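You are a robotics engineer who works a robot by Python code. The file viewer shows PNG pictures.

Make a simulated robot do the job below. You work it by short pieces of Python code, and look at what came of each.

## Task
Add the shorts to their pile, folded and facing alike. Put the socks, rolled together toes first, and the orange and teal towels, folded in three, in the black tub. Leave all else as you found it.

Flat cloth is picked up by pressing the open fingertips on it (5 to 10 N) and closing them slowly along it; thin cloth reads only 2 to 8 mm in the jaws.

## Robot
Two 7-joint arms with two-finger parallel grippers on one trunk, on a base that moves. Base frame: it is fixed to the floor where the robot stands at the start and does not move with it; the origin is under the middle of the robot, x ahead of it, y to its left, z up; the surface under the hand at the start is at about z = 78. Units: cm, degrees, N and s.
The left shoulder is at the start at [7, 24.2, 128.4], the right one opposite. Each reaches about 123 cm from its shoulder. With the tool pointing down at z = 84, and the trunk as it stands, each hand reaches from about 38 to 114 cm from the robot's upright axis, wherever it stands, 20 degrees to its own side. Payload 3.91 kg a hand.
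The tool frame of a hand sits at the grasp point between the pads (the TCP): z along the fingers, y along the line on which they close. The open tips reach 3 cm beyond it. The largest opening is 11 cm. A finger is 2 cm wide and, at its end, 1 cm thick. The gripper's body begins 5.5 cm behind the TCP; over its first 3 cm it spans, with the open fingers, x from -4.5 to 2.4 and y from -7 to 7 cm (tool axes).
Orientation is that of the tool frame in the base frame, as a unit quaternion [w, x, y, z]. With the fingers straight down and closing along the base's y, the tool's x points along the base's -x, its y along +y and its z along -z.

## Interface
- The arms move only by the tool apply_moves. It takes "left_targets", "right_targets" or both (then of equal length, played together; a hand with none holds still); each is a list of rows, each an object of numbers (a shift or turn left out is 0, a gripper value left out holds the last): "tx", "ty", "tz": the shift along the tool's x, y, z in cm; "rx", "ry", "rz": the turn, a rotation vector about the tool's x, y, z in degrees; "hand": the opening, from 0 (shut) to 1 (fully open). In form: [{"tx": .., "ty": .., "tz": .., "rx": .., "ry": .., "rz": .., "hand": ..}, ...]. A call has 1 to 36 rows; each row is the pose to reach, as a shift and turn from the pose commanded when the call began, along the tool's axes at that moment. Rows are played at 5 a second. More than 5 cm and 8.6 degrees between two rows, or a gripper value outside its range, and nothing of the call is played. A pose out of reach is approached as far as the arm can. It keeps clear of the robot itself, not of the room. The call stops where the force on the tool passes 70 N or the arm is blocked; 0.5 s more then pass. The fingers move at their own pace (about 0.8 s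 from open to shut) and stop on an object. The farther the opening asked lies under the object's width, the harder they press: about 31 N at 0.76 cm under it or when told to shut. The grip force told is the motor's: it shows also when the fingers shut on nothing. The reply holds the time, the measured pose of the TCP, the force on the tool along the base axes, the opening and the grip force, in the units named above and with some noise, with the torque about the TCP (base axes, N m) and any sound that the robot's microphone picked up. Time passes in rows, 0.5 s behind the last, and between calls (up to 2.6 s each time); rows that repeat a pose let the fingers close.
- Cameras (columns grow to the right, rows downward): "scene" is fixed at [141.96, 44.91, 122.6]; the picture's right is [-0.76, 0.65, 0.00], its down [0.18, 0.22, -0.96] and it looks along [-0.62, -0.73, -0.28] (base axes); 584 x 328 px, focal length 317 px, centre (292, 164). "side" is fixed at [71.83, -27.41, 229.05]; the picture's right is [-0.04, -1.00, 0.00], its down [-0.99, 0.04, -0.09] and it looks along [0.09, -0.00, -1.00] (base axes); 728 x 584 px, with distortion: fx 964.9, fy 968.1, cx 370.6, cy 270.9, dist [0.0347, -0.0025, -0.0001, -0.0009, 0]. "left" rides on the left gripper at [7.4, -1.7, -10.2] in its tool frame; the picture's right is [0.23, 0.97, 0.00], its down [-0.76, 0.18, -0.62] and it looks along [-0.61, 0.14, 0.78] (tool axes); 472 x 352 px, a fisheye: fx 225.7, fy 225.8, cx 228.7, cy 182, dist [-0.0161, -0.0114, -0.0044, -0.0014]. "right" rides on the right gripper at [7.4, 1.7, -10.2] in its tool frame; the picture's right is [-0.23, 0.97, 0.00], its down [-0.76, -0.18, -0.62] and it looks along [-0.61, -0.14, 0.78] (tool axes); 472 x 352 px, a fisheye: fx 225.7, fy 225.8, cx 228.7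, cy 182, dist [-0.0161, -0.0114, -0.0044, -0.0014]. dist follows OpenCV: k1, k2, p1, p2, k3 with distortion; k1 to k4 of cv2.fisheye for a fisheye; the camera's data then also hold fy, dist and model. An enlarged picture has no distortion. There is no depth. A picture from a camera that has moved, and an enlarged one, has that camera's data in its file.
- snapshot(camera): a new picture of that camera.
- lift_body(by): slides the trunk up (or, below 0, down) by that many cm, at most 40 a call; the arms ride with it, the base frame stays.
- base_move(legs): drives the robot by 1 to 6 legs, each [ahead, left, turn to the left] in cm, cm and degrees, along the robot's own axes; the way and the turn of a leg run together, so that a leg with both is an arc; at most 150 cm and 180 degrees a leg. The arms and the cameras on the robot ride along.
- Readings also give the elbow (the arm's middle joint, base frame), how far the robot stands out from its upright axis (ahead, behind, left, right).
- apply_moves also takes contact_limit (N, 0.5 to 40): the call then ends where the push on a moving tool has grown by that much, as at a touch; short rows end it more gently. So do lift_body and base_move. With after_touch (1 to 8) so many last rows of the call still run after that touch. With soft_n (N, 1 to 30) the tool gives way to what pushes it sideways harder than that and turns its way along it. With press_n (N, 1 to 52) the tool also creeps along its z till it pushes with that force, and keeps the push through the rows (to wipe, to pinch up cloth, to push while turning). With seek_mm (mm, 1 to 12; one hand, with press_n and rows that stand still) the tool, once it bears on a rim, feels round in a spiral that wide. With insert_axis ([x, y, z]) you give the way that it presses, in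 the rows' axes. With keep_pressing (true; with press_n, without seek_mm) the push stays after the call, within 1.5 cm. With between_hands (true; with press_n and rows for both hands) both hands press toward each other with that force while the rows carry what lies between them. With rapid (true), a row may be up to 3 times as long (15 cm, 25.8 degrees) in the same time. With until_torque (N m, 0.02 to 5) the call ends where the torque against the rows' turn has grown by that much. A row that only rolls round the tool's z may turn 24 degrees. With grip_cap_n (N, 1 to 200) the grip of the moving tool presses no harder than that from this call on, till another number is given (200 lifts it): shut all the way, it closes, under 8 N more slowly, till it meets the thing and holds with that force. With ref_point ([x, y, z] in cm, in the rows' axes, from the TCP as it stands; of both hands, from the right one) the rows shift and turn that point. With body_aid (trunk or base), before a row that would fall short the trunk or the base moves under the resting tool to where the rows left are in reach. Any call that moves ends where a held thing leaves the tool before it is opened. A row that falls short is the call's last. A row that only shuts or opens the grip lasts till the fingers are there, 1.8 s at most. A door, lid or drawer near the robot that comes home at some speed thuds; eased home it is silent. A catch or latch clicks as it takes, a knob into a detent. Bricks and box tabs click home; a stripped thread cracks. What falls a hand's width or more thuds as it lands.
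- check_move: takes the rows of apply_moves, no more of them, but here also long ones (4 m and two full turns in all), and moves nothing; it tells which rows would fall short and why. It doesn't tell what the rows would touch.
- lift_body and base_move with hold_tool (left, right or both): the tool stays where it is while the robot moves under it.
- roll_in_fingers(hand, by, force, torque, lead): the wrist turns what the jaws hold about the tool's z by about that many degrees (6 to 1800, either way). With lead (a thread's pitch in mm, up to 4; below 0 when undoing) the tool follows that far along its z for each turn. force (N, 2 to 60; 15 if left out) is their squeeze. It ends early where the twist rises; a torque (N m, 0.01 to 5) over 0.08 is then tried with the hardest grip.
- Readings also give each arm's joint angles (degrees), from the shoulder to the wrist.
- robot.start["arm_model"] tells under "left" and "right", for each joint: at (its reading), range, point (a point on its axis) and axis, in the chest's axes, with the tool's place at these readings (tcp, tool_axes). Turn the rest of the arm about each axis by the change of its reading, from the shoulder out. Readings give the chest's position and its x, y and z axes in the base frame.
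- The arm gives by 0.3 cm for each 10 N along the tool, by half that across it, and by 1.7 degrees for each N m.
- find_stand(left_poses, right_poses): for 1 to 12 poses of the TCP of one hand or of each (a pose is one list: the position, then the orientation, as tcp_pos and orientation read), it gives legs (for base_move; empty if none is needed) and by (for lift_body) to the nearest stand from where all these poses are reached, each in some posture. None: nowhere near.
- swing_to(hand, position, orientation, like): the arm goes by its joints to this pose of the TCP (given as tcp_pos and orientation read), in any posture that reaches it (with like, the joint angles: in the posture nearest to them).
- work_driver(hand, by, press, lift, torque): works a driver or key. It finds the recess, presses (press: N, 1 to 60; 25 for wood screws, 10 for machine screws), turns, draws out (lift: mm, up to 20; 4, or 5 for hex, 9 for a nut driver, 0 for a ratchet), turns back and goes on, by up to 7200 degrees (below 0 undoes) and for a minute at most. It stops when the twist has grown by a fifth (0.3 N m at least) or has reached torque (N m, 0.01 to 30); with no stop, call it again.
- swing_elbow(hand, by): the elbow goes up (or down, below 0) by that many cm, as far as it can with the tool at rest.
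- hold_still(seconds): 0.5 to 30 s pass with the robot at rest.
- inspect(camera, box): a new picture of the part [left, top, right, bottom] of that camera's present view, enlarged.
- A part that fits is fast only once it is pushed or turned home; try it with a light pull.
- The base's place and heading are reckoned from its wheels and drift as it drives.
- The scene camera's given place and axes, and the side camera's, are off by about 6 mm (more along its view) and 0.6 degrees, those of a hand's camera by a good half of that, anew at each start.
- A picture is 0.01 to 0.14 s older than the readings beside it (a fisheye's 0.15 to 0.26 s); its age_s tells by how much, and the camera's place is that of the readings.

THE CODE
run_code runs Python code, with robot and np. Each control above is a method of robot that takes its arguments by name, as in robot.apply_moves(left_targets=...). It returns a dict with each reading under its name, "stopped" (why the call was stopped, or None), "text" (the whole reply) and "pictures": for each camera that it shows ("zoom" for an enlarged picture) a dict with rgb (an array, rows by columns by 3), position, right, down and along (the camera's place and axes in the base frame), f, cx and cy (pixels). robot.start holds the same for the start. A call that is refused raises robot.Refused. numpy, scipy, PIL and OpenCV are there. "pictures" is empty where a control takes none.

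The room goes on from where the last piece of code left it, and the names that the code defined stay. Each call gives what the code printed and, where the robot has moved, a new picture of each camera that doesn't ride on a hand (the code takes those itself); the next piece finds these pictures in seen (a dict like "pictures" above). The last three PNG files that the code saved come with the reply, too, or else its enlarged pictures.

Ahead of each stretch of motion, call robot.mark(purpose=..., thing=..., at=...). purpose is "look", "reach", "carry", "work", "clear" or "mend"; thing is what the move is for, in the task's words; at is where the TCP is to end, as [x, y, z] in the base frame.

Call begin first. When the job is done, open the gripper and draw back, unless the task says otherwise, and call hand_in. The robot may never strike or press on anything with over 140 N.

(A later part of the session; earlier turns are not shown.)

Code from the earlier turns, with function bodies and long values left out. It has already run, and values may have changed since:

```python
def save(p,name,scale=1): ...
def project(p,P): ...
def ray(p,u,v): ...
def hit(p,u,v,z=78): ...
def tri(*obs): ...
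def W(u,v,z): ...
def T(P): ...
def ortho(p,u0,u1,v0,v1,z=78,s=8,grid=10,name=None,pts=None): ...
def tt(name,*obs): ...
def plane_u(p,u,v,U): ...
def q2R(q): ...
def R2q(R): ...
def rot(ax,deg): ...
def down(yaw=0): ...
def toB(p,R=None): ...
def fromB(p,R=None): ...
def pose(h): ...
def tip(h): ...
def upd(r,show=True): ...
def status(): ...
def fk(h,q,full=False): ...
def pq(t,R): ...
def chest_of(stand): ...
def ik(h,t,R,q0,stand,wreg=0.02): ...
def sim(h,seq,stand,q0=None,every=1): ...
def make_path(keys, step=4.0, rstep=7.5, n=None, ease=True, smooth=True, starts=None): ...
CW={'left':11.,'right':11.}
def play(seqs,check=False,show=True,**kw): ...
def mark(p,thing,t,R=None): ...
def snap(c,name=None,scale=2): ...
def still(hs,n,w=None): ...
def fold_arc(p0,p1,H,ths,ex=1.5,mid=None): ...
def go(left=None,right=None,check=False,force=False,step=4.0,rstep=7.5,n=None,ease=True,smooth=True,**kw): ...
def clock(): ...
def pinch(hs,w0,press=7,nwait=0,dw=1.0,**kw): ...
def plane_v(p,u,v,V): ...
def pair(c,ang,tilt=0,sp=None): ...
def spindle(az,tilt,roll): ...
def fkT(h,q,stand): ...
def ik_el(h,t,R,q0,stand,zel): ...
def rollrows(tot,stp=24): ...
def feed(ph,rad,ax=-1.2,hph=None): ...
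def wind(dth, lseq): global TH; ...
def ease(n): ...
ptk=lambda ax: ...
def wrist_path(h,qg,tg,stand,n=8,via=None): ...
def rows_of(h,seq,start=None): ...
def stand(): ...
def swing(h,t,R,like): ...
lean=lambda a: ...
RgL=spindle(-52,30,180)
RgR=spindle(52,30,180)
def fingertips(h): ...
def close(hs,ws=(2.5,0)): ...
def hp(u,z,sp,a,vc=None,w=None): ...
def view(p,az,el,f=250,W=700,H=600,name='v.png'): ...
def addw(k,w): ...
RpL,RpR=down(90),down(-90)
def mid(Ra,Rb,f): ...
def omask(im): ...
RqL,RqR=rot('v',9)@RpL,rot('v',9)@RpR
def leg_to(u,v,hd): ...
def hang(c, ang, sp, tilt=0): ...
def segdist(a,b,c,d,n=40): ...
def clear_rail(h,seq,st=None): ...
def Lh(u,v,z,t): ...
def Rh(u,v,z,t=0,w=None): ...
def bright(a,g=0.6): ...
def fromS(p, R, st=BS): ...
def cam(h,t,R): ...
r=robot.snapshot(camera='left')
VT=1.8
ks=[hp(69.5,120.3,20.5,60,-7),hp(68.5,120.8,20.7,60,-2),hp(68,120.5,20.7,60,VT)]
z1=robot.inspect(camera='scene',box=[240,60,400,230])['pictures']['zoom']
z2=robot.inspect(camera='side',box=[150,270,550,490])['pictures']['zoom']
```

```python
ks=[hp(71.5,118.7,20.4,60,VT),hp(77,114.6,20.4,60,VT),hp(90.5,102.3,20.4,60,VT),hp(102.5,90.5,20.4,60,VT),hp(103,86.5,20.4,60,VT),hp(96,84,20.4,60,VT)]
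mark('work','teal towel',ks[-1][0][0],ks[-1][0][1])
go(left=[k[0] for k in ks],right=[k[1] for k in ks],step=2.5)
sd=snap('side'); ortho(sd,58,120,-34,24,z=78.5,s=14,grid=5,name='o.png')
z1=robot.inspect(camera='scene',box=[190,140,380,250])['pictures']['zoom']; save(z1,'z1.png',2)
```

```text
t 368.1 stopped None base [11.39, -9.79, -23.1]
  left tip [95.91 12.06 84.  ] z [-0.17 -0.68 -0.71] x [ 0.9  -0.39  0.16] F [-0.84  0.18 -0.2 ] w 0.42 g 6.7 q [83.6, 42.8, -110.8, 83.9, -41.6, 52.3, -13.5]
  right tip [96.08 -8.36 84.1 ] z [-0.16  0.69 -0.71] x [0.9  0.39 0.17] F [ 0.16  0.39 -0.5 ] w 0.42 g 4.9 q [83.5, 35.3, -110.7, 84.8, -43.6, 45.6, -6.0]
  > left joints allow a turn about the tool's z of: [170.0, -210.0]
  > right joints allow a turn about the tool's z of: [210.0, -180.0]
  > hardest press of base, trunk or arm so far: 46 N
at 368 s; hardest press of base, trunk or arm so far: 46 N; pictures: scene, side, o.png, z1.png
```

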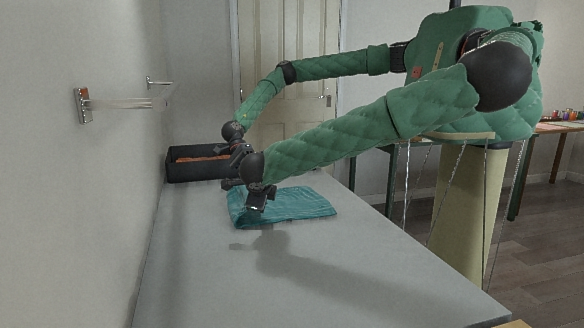

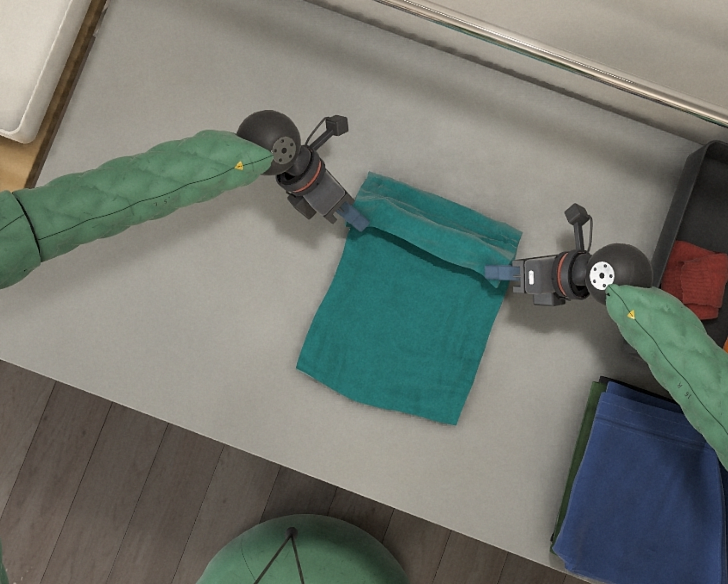

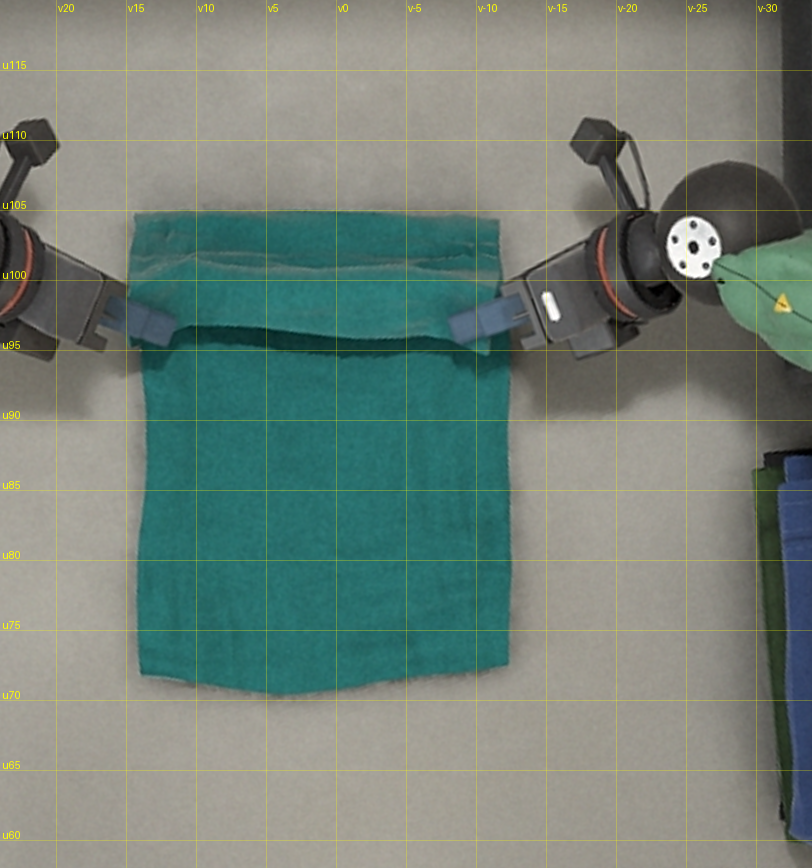

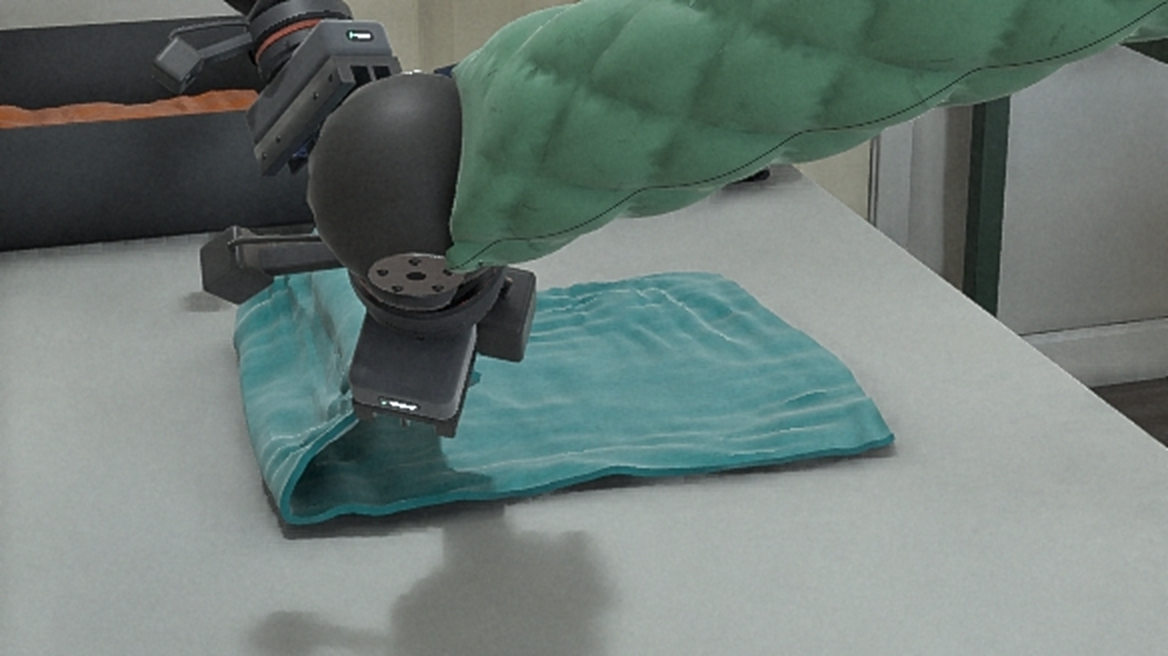

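```python
VT=0.9
ks=[hp(93,82.6,20.3,60,1.3),hp(90.2,81.0,20.3,60,VT)]
mark('work','teal towel',ks[-1][0][0],ks[-1][0][1])
go(left=[k[0] for k in ks],right=[k[1] for k in ks],step=2.0)
ks=[addw(hp(88.0,81.2,24.0,60,VT),2.2),addw(hp(85,82.5,27.5,60,VT),2.6)]
ks.append([(np.array([79,14.5,87.]),mid(rot('v',60)@RgL,RpL,0.4),4.0),(np.array([79,-12.7,87.]),mid(rot('v',60)@RgR,RpR,0.4),4.0)])
ks.append([(np.array([73.7,12.3,84.]),RpL,4.5),(np.array([74.3,-10.6,84.]),RpR,4.5)])
mark('reach','teal towel',ks[-1][0][0],ks[-1][0][1])
upd(robot.apply_moves(**still(('left','right'),1,[2.0])),False); CW['left']=CW['right']=2.0
go(left=[k[0] for k in ks],right=[k[1] for k in ks],step=2.5)
sd=snap('side'); ortho(sd,58,120,-34,24,z=78.5,s=14,grid=5,name='o.png')
l=snap('left','l.png'); r_=snap('right','r.png')
```

```text
t 370.2 stopped None base [11.39, -9.79, -23.1]
  left tip [90.19 11.05 81.03] z [-0.17 -0.68 -0.71] x [ 0.9  -0.39  0.16] F [-0.45  0.02  0.  ] w 0.42 g 6.2 q [83.0, 45.1, -113.9, 91.2, -43.6, 46.0, -12.2]
  right tip [90.16 -9.22 81.07] z [-0.16  0.68 -0.72] x [0.9  0.39 0.17] F [ 0.2  0.3 -0.4] w 0.42 g 4.9 q [83.2, 38.3, -114.2, 92.2, -46.1, 39.9, -4.3]
  > left joints allow a turn about the tool's z of: [170.0, -210.0]
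  > right joints allow a turn about the tool's z of: [210.0, -180.0]
  > hardest press of base, trunk or arm so far: 46 N
t 375.6 stopped None base [11.39, -9.79, -23.1]
  left tip [73.71 12.3  83.95] z [ 0.01 -0.   -1.  ] x [-0. -1.  0.] F [ 0.55  0.24 -0.1 ] w 4.29 g 0.0 q [97.2, 42.8, -125.9, 123.1, -104.4, 61.0, -8.0]
  right tip [ 74.35 -10.73  84.05] z [-0.  0. -1.] x [-0.  1.  0.] F [-0.09 -0.04  0.  ] w 4.29 g 0.0 q [98.9, 30.4, -126.8, 119.6, -100.3, 57.9, 0.0]
  > left joints allow a turn about the tool's z of: [160.0, -180.0]
  > right joints allow a turn about the tool's z of: [180.0, -170.0]
  > hardest press of base, trunk or arm so far: 46 N
at 376 s; hardest press of base, trunk or arm so far: 46 N; pictures: scene, side, o.png, l.png, r.png
```

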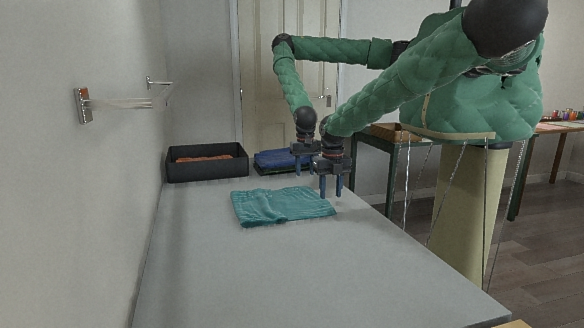

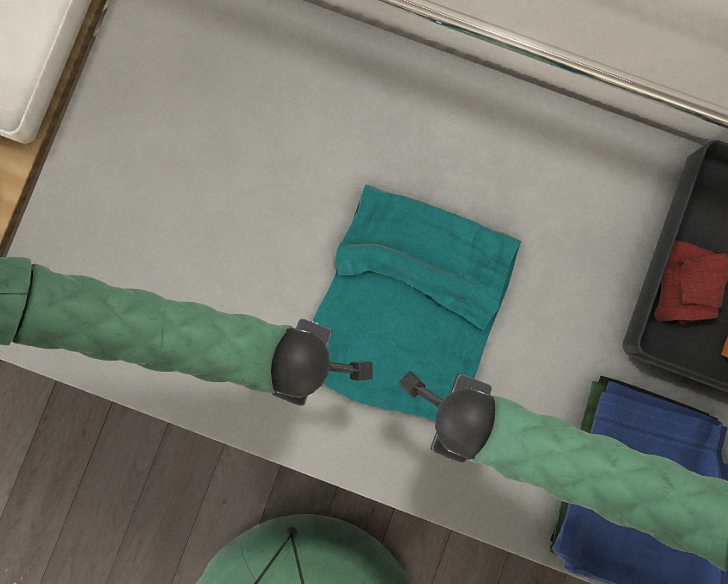

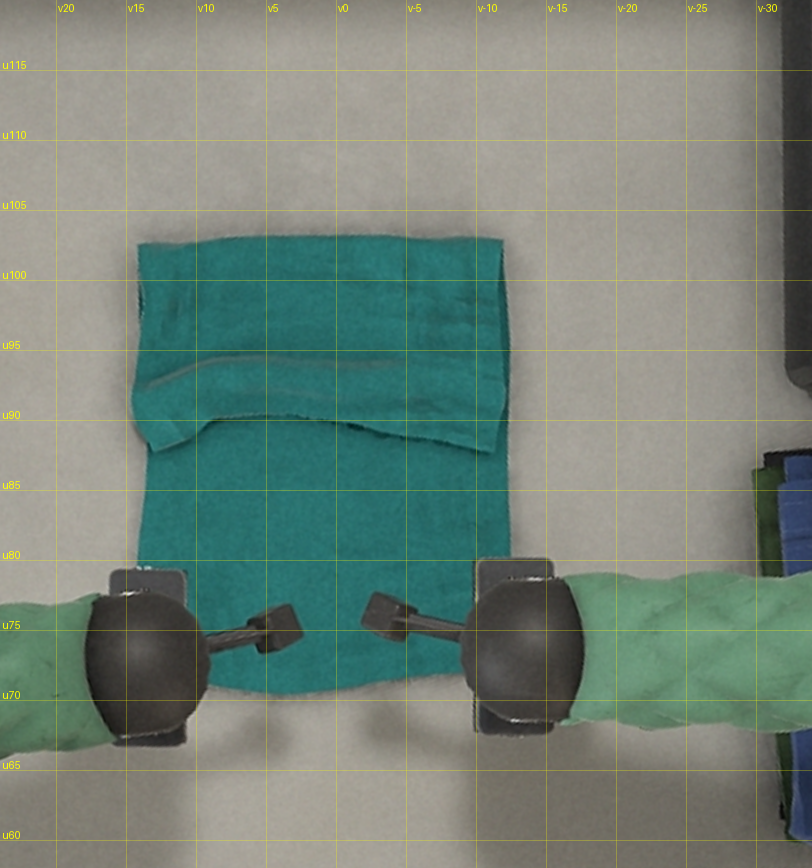

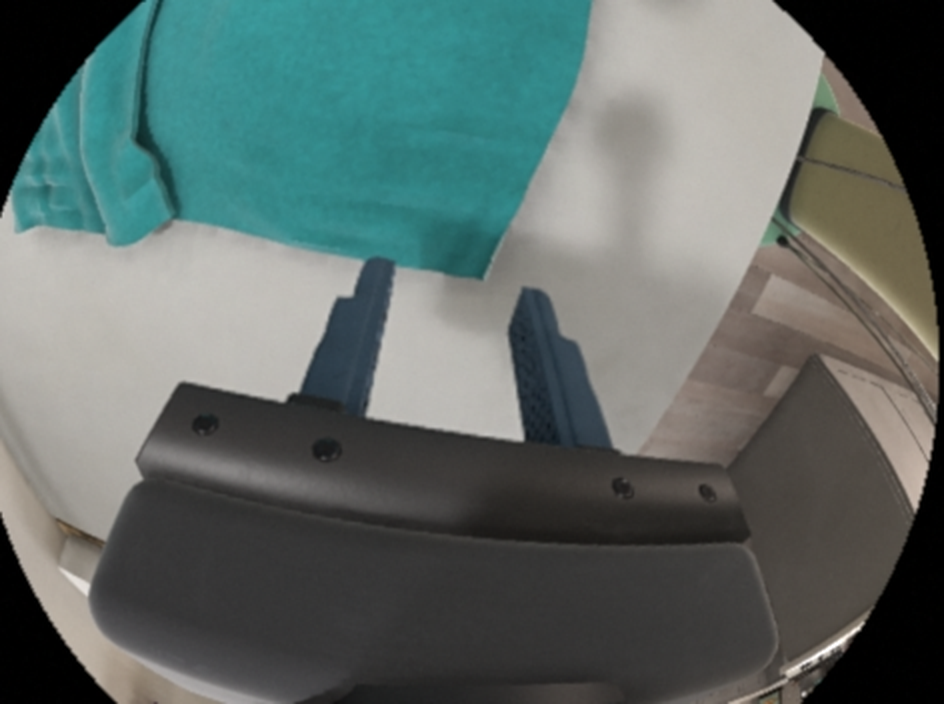

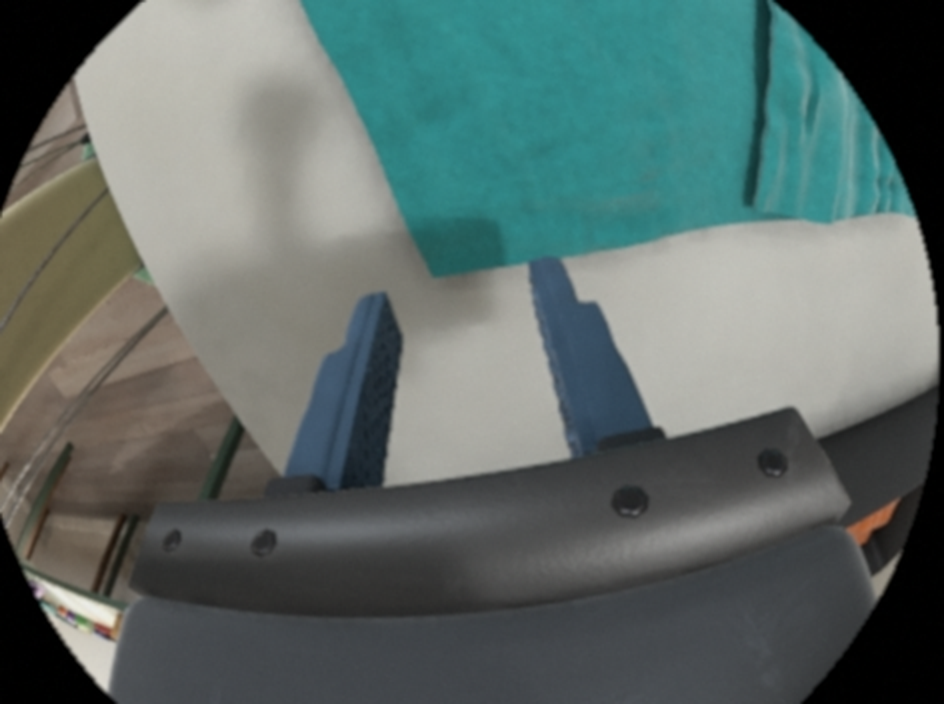

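```python
z1=robot.inspect(camera='scene',box=[220,175,320,235])['pictures']['zoom']; save(z1,'z1.png',2.2)
print('L',T(hit(l,485/2,279/2,78.3)),T(hit(l,510/2,215/2,78.3)))
print('R',T(hit(r_,433/2,277/2,78.3)),T(hit(r_,404/2,210/2,78.3)))
```

```text
L [72.02 14.24 78.3 ] [71.77 10.88 78.3 ]
R [ 72.65 -12.68  78.3 ] [72.25 -9.13 78.3 ]
at 376 s; hardest press of base, trunk or arm so far: 46 N; pictures: z1.png
```

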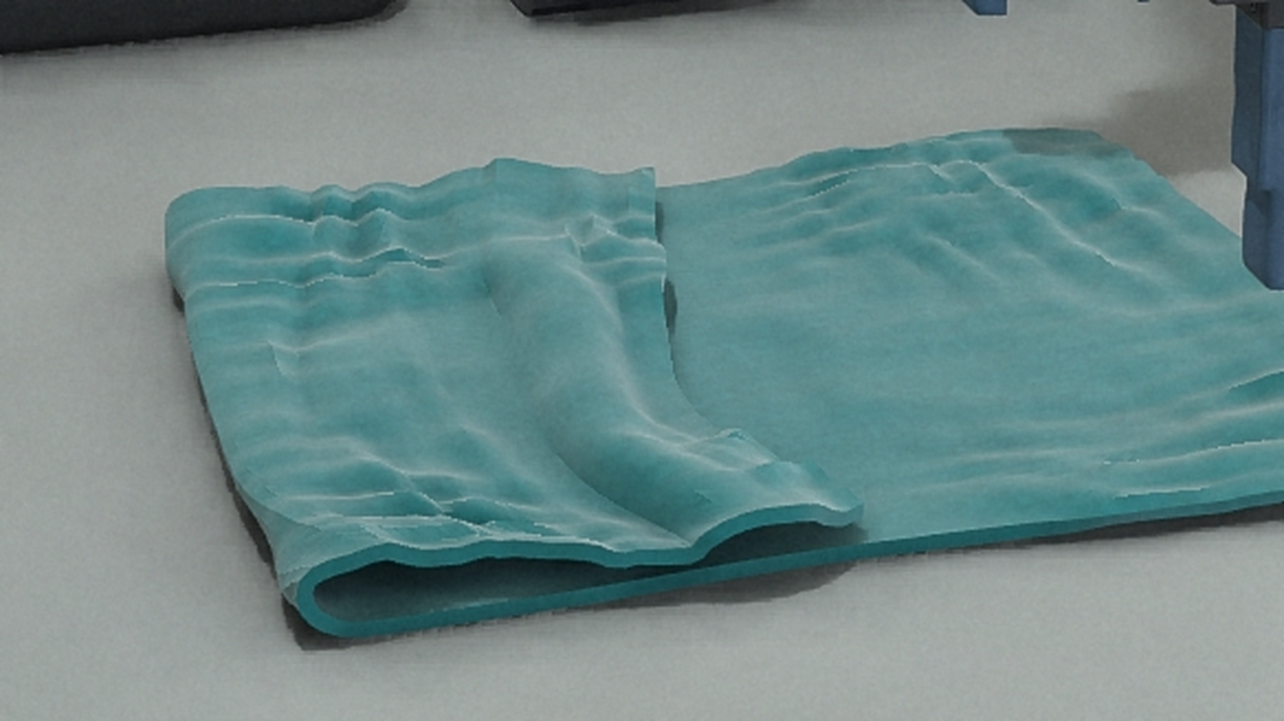

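```python
pl=np.array([73.7,12.6,79.0]); pr=np.array([74.25,-11.0,79.0])
go(left=[(pl,RpL)],right=[(pr,RpR)],step=2.5)
pinch(('left','right'),4.4,press=7,nwait=4,dw=0.7)
l=snap('left','l.png'); r_=snap('right','r.png')
sd=snap('side'); im=ortho(sd,58,120,-34,24,z=78.8,s=14,grid=5,name='o.png')
def tmask(im):
    im=im.astype(int); return (im[...,1]-im[...,0]>35)&(im[...,2]-im[...,0]>30)
m=tmask(im)
for v in (13,8,1,-6,-11):
    col=m[:,int((24-v)*14)]; print(v,120-np.argmax(col)/14)
```

```text
t 377.7 stopped None base [11.39, -9.79, -23.1]
  left tip [73.69 12.62 78.99] z [-0. -0. -1.] x [-0. -1.  0.] F [0.01 0.22 0.2 ] w 4.29 g 0.0 q [90.6, 43.0, -123.8, 120.1, -108.2, 61.2, -8.7]
  right tip [ 74.16 -11.03  78.93] z [ 0.  0. -1.] x [-0.  1.  0.] F [-0.14 -0.17 -0.2 ] w 4.29 g 0.1 q [92.4, 30.9, -125.2, 117.2, -105.8, 59.1, 0.4]
  > left joints allow a turn about the tool's z of: [170.0, -190.0]
  > right joints allow a turn about the tool's z of: [180.0, -170.0]
  > hardest press of base, trunk or arm so far: 46 N
t 381.3 stopped None base [11.39, -9.79, -23.1]
  left tip [73.7  12.6  78.35] z [-0.    0.01 -1.  ] x [-0.   -1.   -0.01] F [-1.24  0.34  7.3 ] w 0.53 g 18.9 q [90.0, 42.6, -123.8, 119.6, -108.9, 61.3, -8.4]
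  right tip [ 74.18 -10.98  78.34] z [ 0.01  0.   -1.  ] x [-0.  1.  0.] F [0.54 0.78 6.1 ] w 0.49 g 21.2 q [91.7, 30.9, -125.2, 116.8, -106.6, 58.9, 0.5]
  > left joints allow a turn about the tool's z of: [170.0, -190.0]
  > right joints allow a turn about the tool's z of: [180.0, -170.0]
  > hardest press of base, trunk or arm so far: 46 N
13 101.07142857142857
8 101.92857142857143
1 102.21428571428572
-6 102.0
-11 102.0
at 381 s; hardest press of base, trunk or arm so far: 46 N; pictures: scene, side, l.png, r.png, o.png
```

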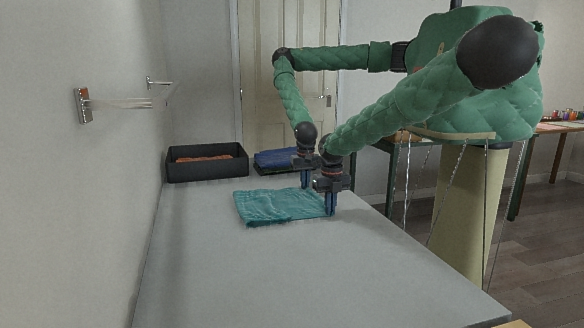

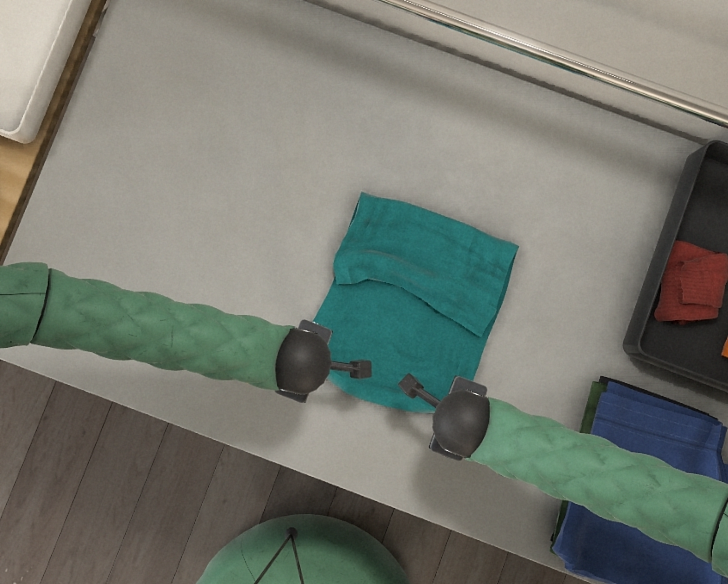

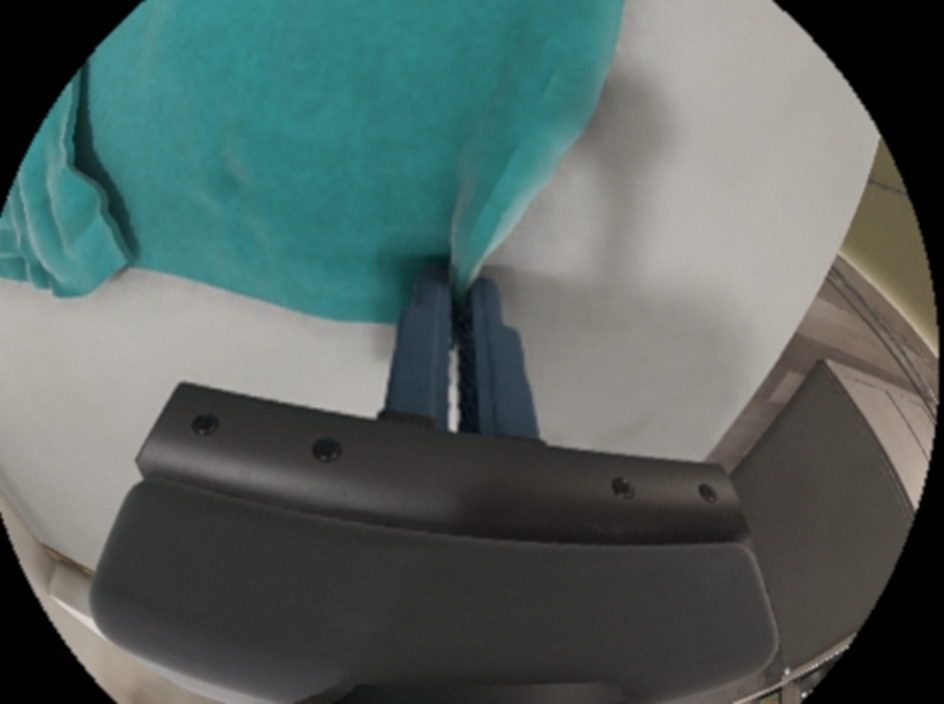

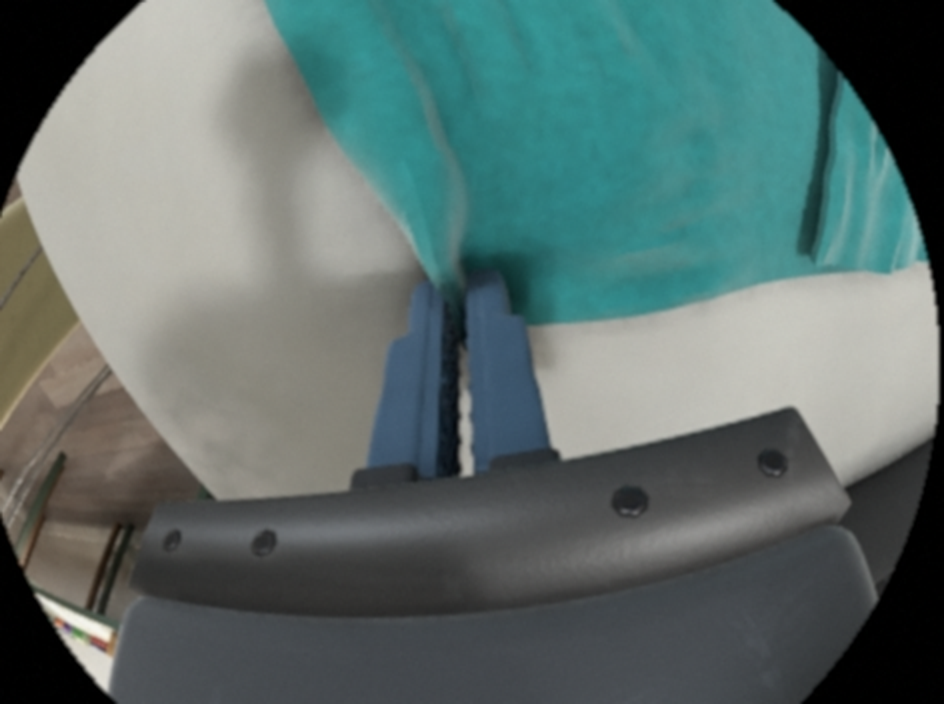

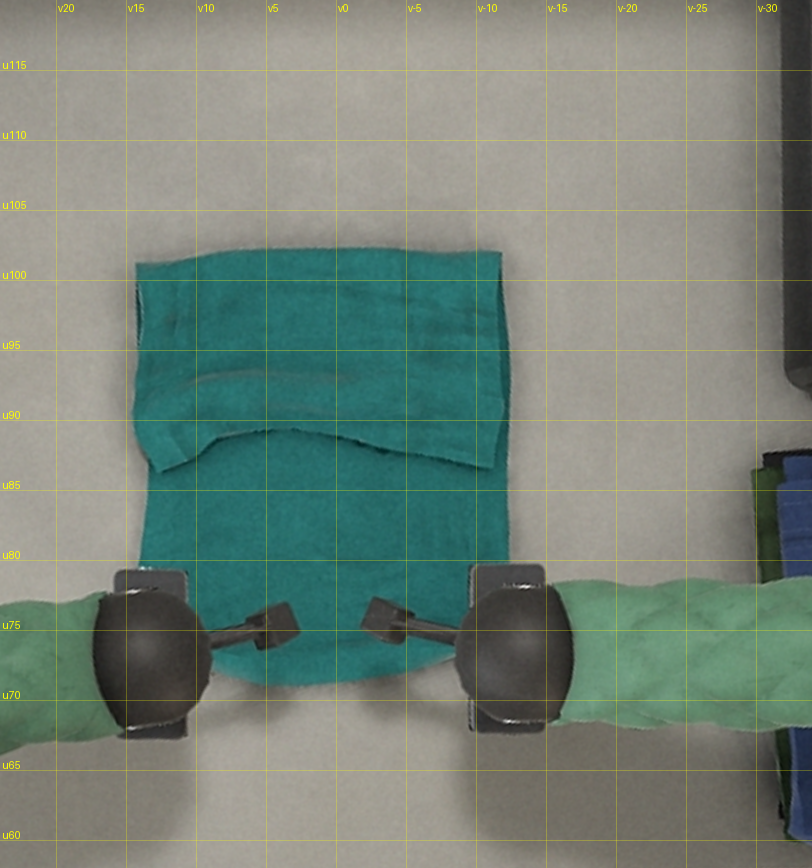

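```python
ths=[20,50,90,130,160,180]; tl=[0,3,12,23,30,33]
aL=fold_arc([73.7,12.6,79.0],[98.2,12.8,80.7],8.5,ths); aR=fold_arc([74.2,-11.0,79.0],[98.9,-10.7,80.7],8.5,ths)
KL=[(p,rot('v',t)@RpL) for p,t in zip(aL,tl)]; KR=[(p,rot('v',t)@RpR) for p,t in zip(aR,tl)]
mark('work','teal towel',*KL[-1])
go(left=KL,right=KR,step=2.0)
sd=snap('side'); ortho(sd,70,120,-34,24,z=78.8,s=14,grid=5,name='o.png')
l=snap('left','l.png'); r_=snap('right','r.png')
```

```text
t 385.6 stopped None base [11.39, -9.79, -23.1]
  left tip [98.22 12.86 80.45] z [-0.54 -0.01 -0.84] x [ 0.   -1.    0.01] F [-1.39 -0.06 -0.6 ] w 0.42 g 30.9 q [84.0, 23.4, -113.7, 63.5, -63.1, 90.0, -55.2]
  right tip [ 98.88 -10.7   80.3 ] z [-0.55  0.   -0.84] x [0. 1. 0.] F [-0.71  0.13 -0.3 ] w 0.46 g 19.3 q [83.1, 15.6, -113.3, 58.9, -60.6, 89.7, -51.3]
  > left joints allow a turn about the tool's z of: [110.0, -240.0]
  > right joints allow a turn about the tool's z of: [230.0, -120.0]
  > hardest press of base, trunk or arm so far: 46 N
at 386 s; hardest press of base, trunk or arm so far: 46 N; pictures: scene, side, o.png, l.png, r.png
```

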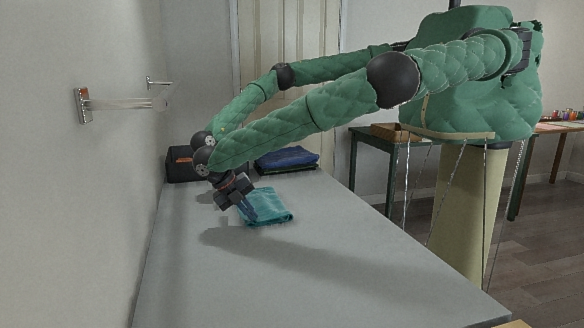

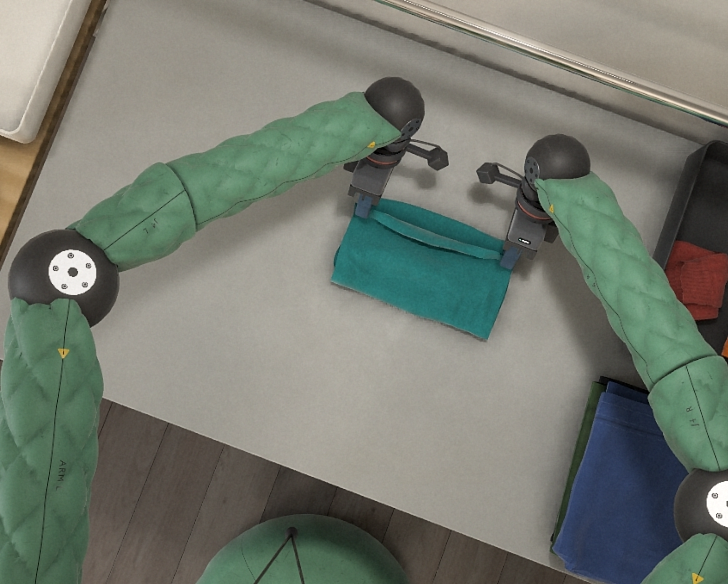

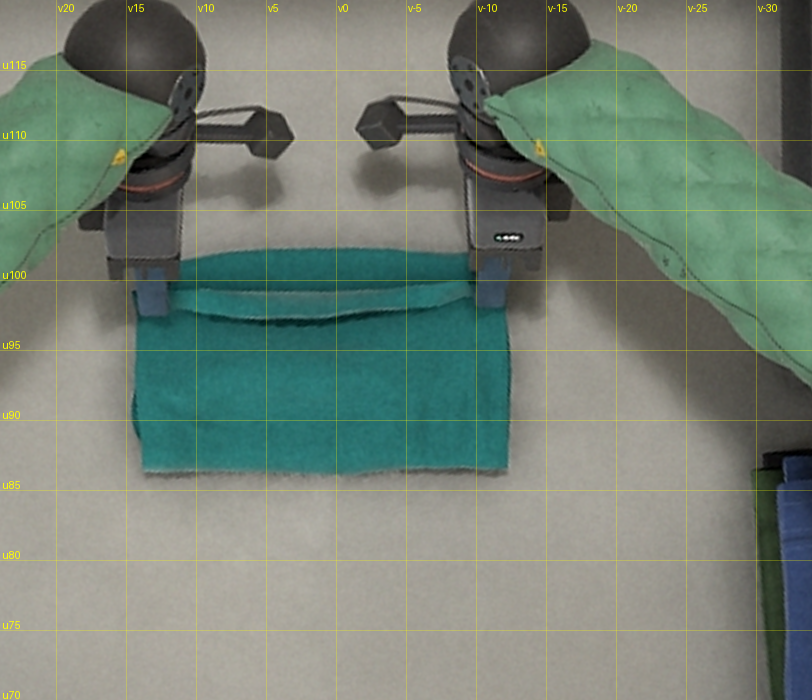

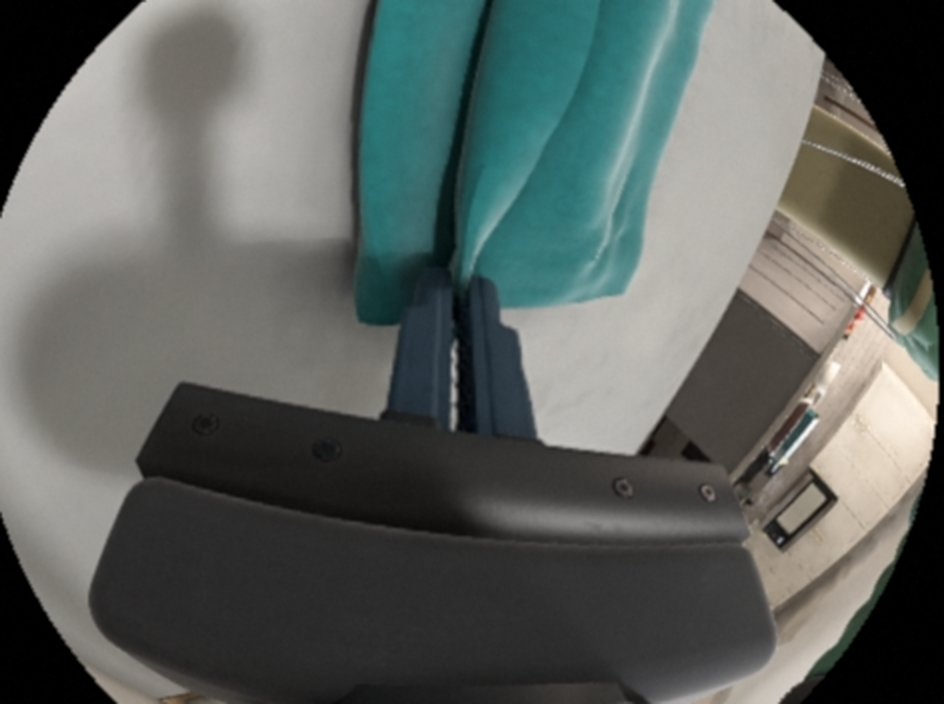

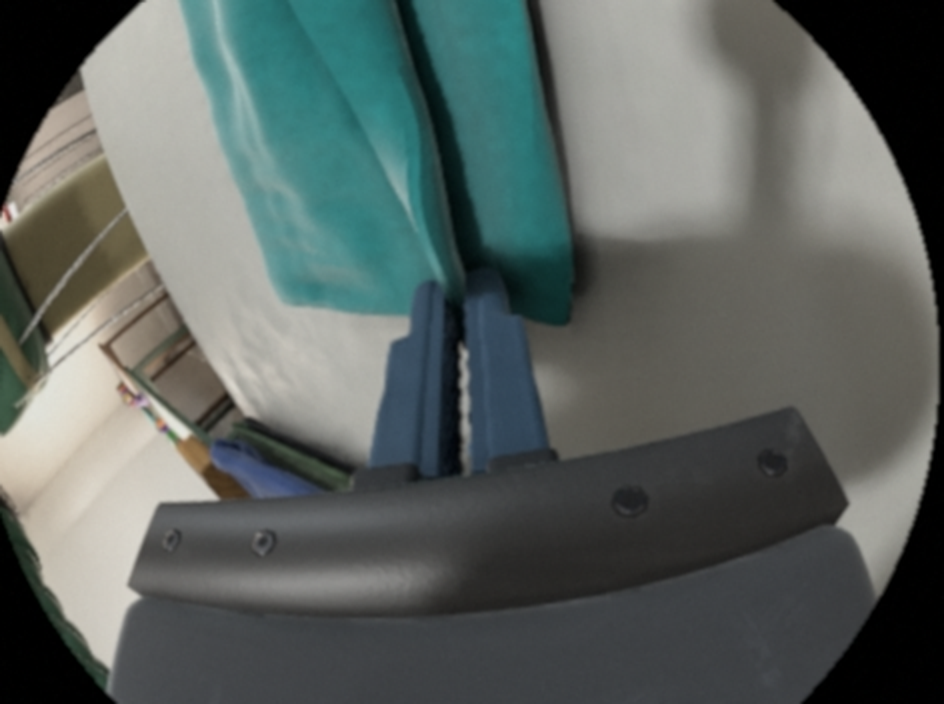

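```python
KL=[([98.7,12.8,80.7],rot('v',29)@RpL,2.6),([102.0,12.8,80.6],rot('v',16)@RpL,3.0),([104,12.8,81.5],rot('v',7)@RpL,3.2),([101.2,12.2,84.5],rot('v',6)@RpL,5.2)]
KR=[([99.4,-10.7,80.7],rot('v',29)@RpR,2.6),([102.7,-10.7,80.6],rot('v',16)@RpR,3.0),([104.7,-10.7,81.5],rot('v',7)@RpR,3.2),([101.2,-10.2,84.5],rot('v',6)@RpR,5.2)]
mark('clear','teal towel',*KL[-1][:2])
go(left=KL,right=KR,step=1.5,rstep=5)
sd=snap('side'); ortho(sd,70,120,-34,24,z=78.8,s=14,grid=5,name='o.png')
l=snap('left','l.png'); r_=snap('right','r.png')
```

```text
t 388.7 stopped None base [11.39, -9.79, -23.1]
  left tip [101.24  12.19  84.4 ] z [-0.11 -0.   -0.99] x [-0.01 -1.    0.  ] F [-0.17  0.14 -0.2 ] w 5.05 g 0.1 q [91.6, 29.6, -116.2, 80.6, -79.5, 69.1, -43.1]
  right tip [101.23 -10.22  84.47] z [-0.11 -0.01 -0.99] x [-0.  1. -0.] F [-0.21  0.24  0.  ] w 5.24 g 0.1 q [92.1, 21.7, -117.2, 78.4, -77.5, 68.0, -37.2]
  > left joints allow a turn about the tool's z of: [120.0, -220.0]
  > right joints allow a turn about the tool's z of: [220.0, -130.0]
  > hardest press of base, trunk or arm so far: 46 N
at 389 s; hardest press of base, trunk or arm so far: 46 N; pictures: scene, side, o.png, l.png, r.png
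```

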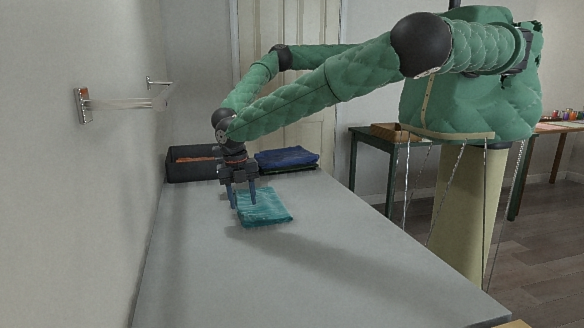

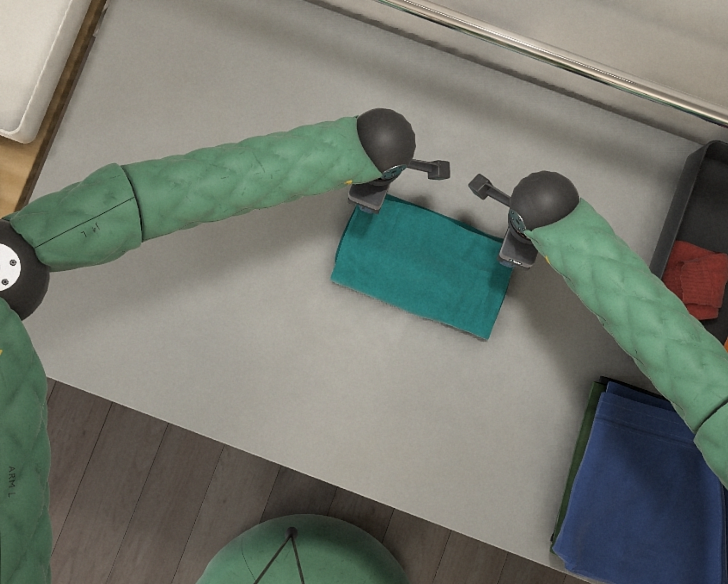

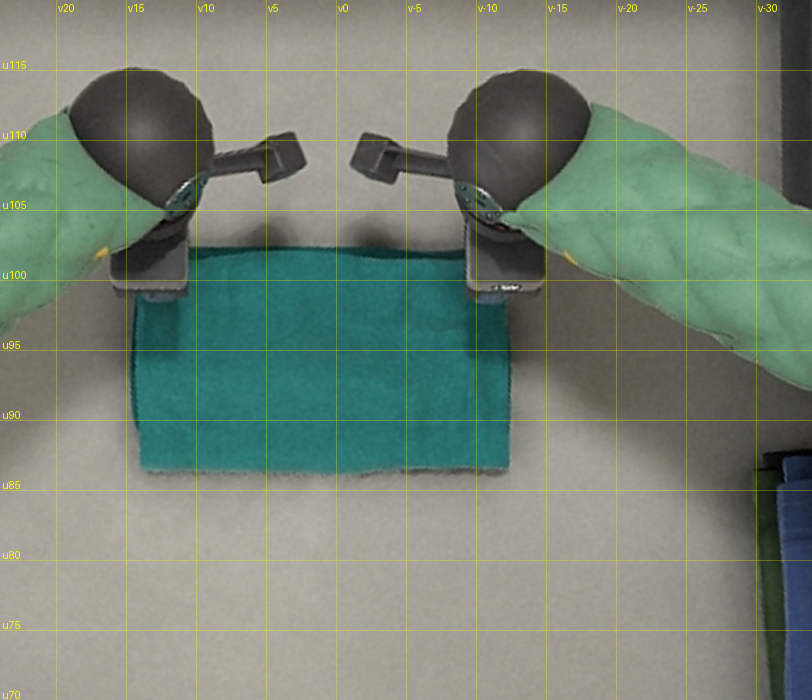

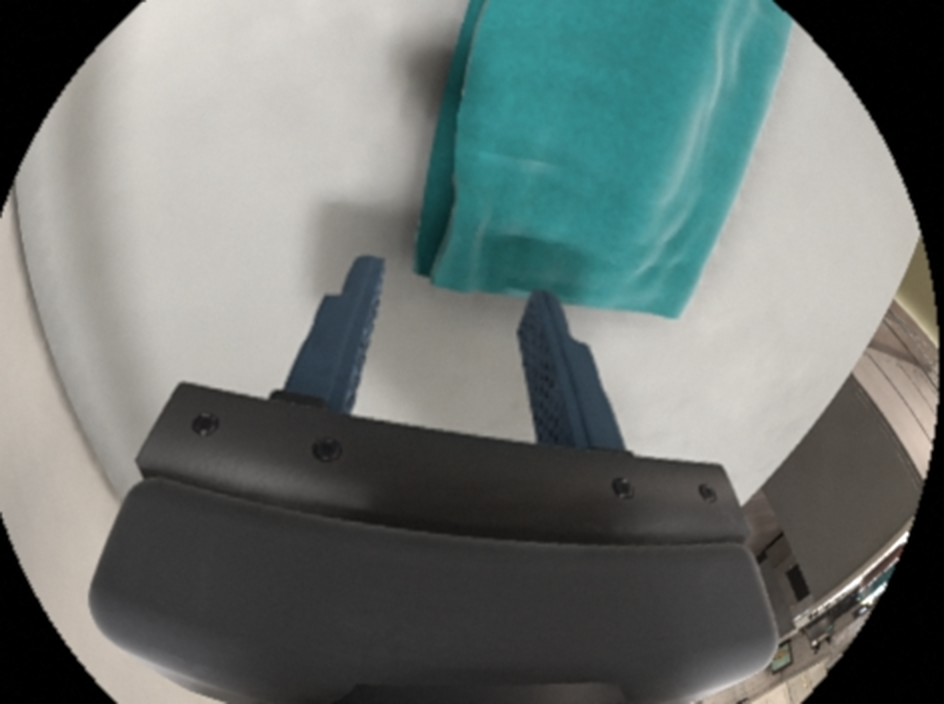

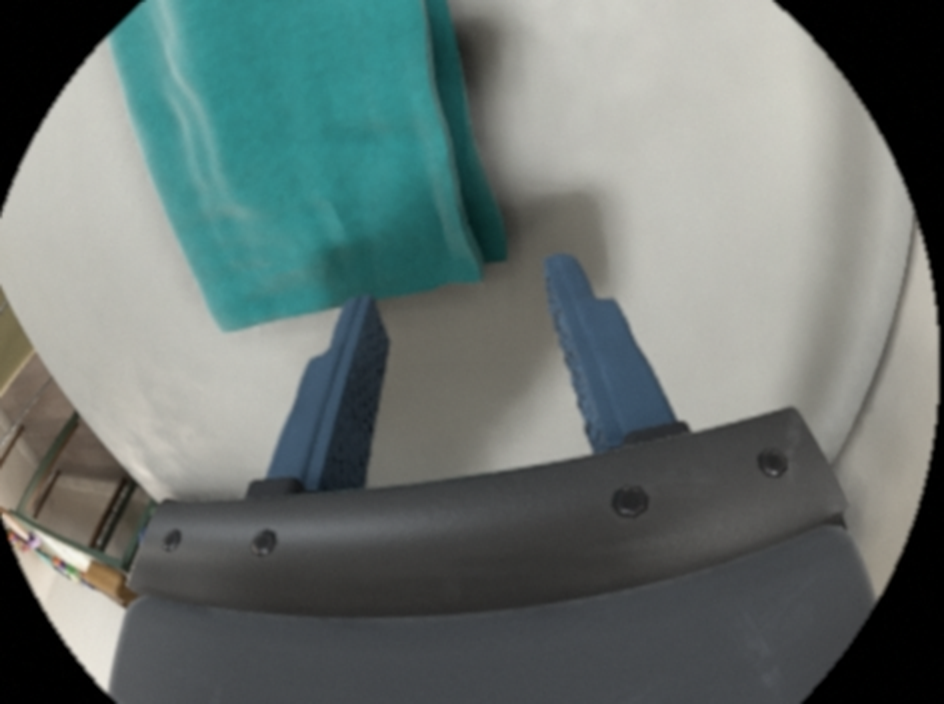

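```python
z1=robot.inspect(camera='scene',box=[220,180,310,235])['pictures']['zoom']; save(z1,'z1.png',2)
print('L',T(hit(l,416/2,272/2,78.8)),T(hit(l,433/2,285/2,79.6)),T(hit(l,425/2,200/2,78.8)),'near',T(hit(l,678/2,318/2,79.2)))
print('R',T(hit(r_,507/2,260/2,78.8)),T(hit(r_,481/2,280/2,79.6)),T(hit(r_,493/2,200/2,78.8)),'near',T(hit(r_,226/2,331/2,79.2)))
```

```text
L [102.14  14.39  78.8 ] [101.37  14.52  79.6 ] [102.39  10.86  78.8 ] near [87.35 14.21 79.2 ]
R [102.47 -12.02  78.8 ] [101.22 -12.44  79.6 ] [102.4   -9.05  78.8 ] near [ 85.86 -12.98  79.2 ]
at 389 s; hardest press of base, trunk or arm so far: 46 N; pictures: z1.png
```

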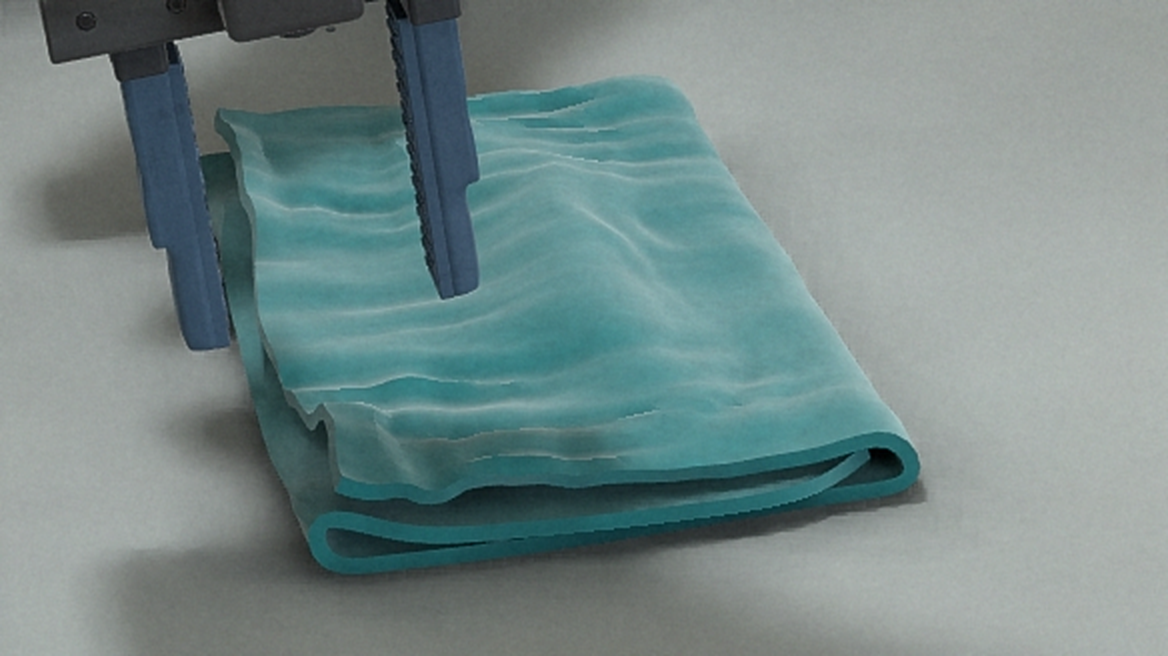

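```python
pl=np.array([100.35,12.2,79.6]); pr=np.array([100.45,-10.2,79.6])
mark('reach','teal towel',pl,RqL)
go(left=[(pl+[0.25,0,2],RqL),(pl,RqL)],right=[(pr+[0.25,0,2],RqR),(pr,RqR)],step=2.0)
pinch(('left','right'),5.1,press=7,nwait=4,dw=0.7)
l=snap('left','l.png'); r_=snap('right','r.png')
z1=robot.inspect(camera='scene',box=[220,180,310,235])['pictures']['zoom']; save(z1,'z1.png',2)
```

```text
t 390.1 stopped None base [11.39, -9.79, -23.1]
  left tip [100.37  12.19  79.67] z [-0.16 -0.   -0.99] x [ 0. -1.  0.] F [-0.22  0.01 -0.5 ] w 5.05 g 0.1 q [88.1, 28.4, -116.3, 77.9, -79.1, 68.6, -44.1]
  right tip [100.43 -10.13  79.62] z [-0.16  0.   -0.99] x [-0.  1.  0.] F [-0.17  0.14 -0.1 ] w 5.24 g 0.0 q [88.2, 20.6, -117.1, 75.1, -76.8, 67.7, -39.3]
  > left joints allow a turn about the tool's z of: [120.0, -220.0]
  > right joints allow a turn about the tool's z of: [220.0, -130.0]
  > hardest press of base, trunk or arm so far: 46 N
t 393.4 stopped None base [11.39, -9.79, -23.1]
  left tip [100.19  12.06  78.77] z [-0.15 -0.   -0.99] x [ 0. -1.  0.] F [-1.35 -0.15  8.7 ] w 1.33 g 28.3 q [87.2, 28.1, -116.2, 77.2, -79.5, 68.1, -44.3]
  right tip [100.38 -10.16  78.8 ] z [-0.16  0.   -0.99] x [0. 1. 0.] F [-1.42 -0.5  11.3 ] w 1.03 g 27.3 q [87.3, 20.3, -116.9, 74.1, -76.8, 67.6, -39.7]
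  > left joints allow a turn about the tool's z of: [120.0, -220.0]
  > right joints allow a turn about the tool's z of: [220.0, -130.0]
  > hardest press of base, trunk or arm so far: 46 N
at 393 s; hardest press of base, trunk or arm so far: 46 N; pictures: scene, side, l.png, r.png, z1.png
```

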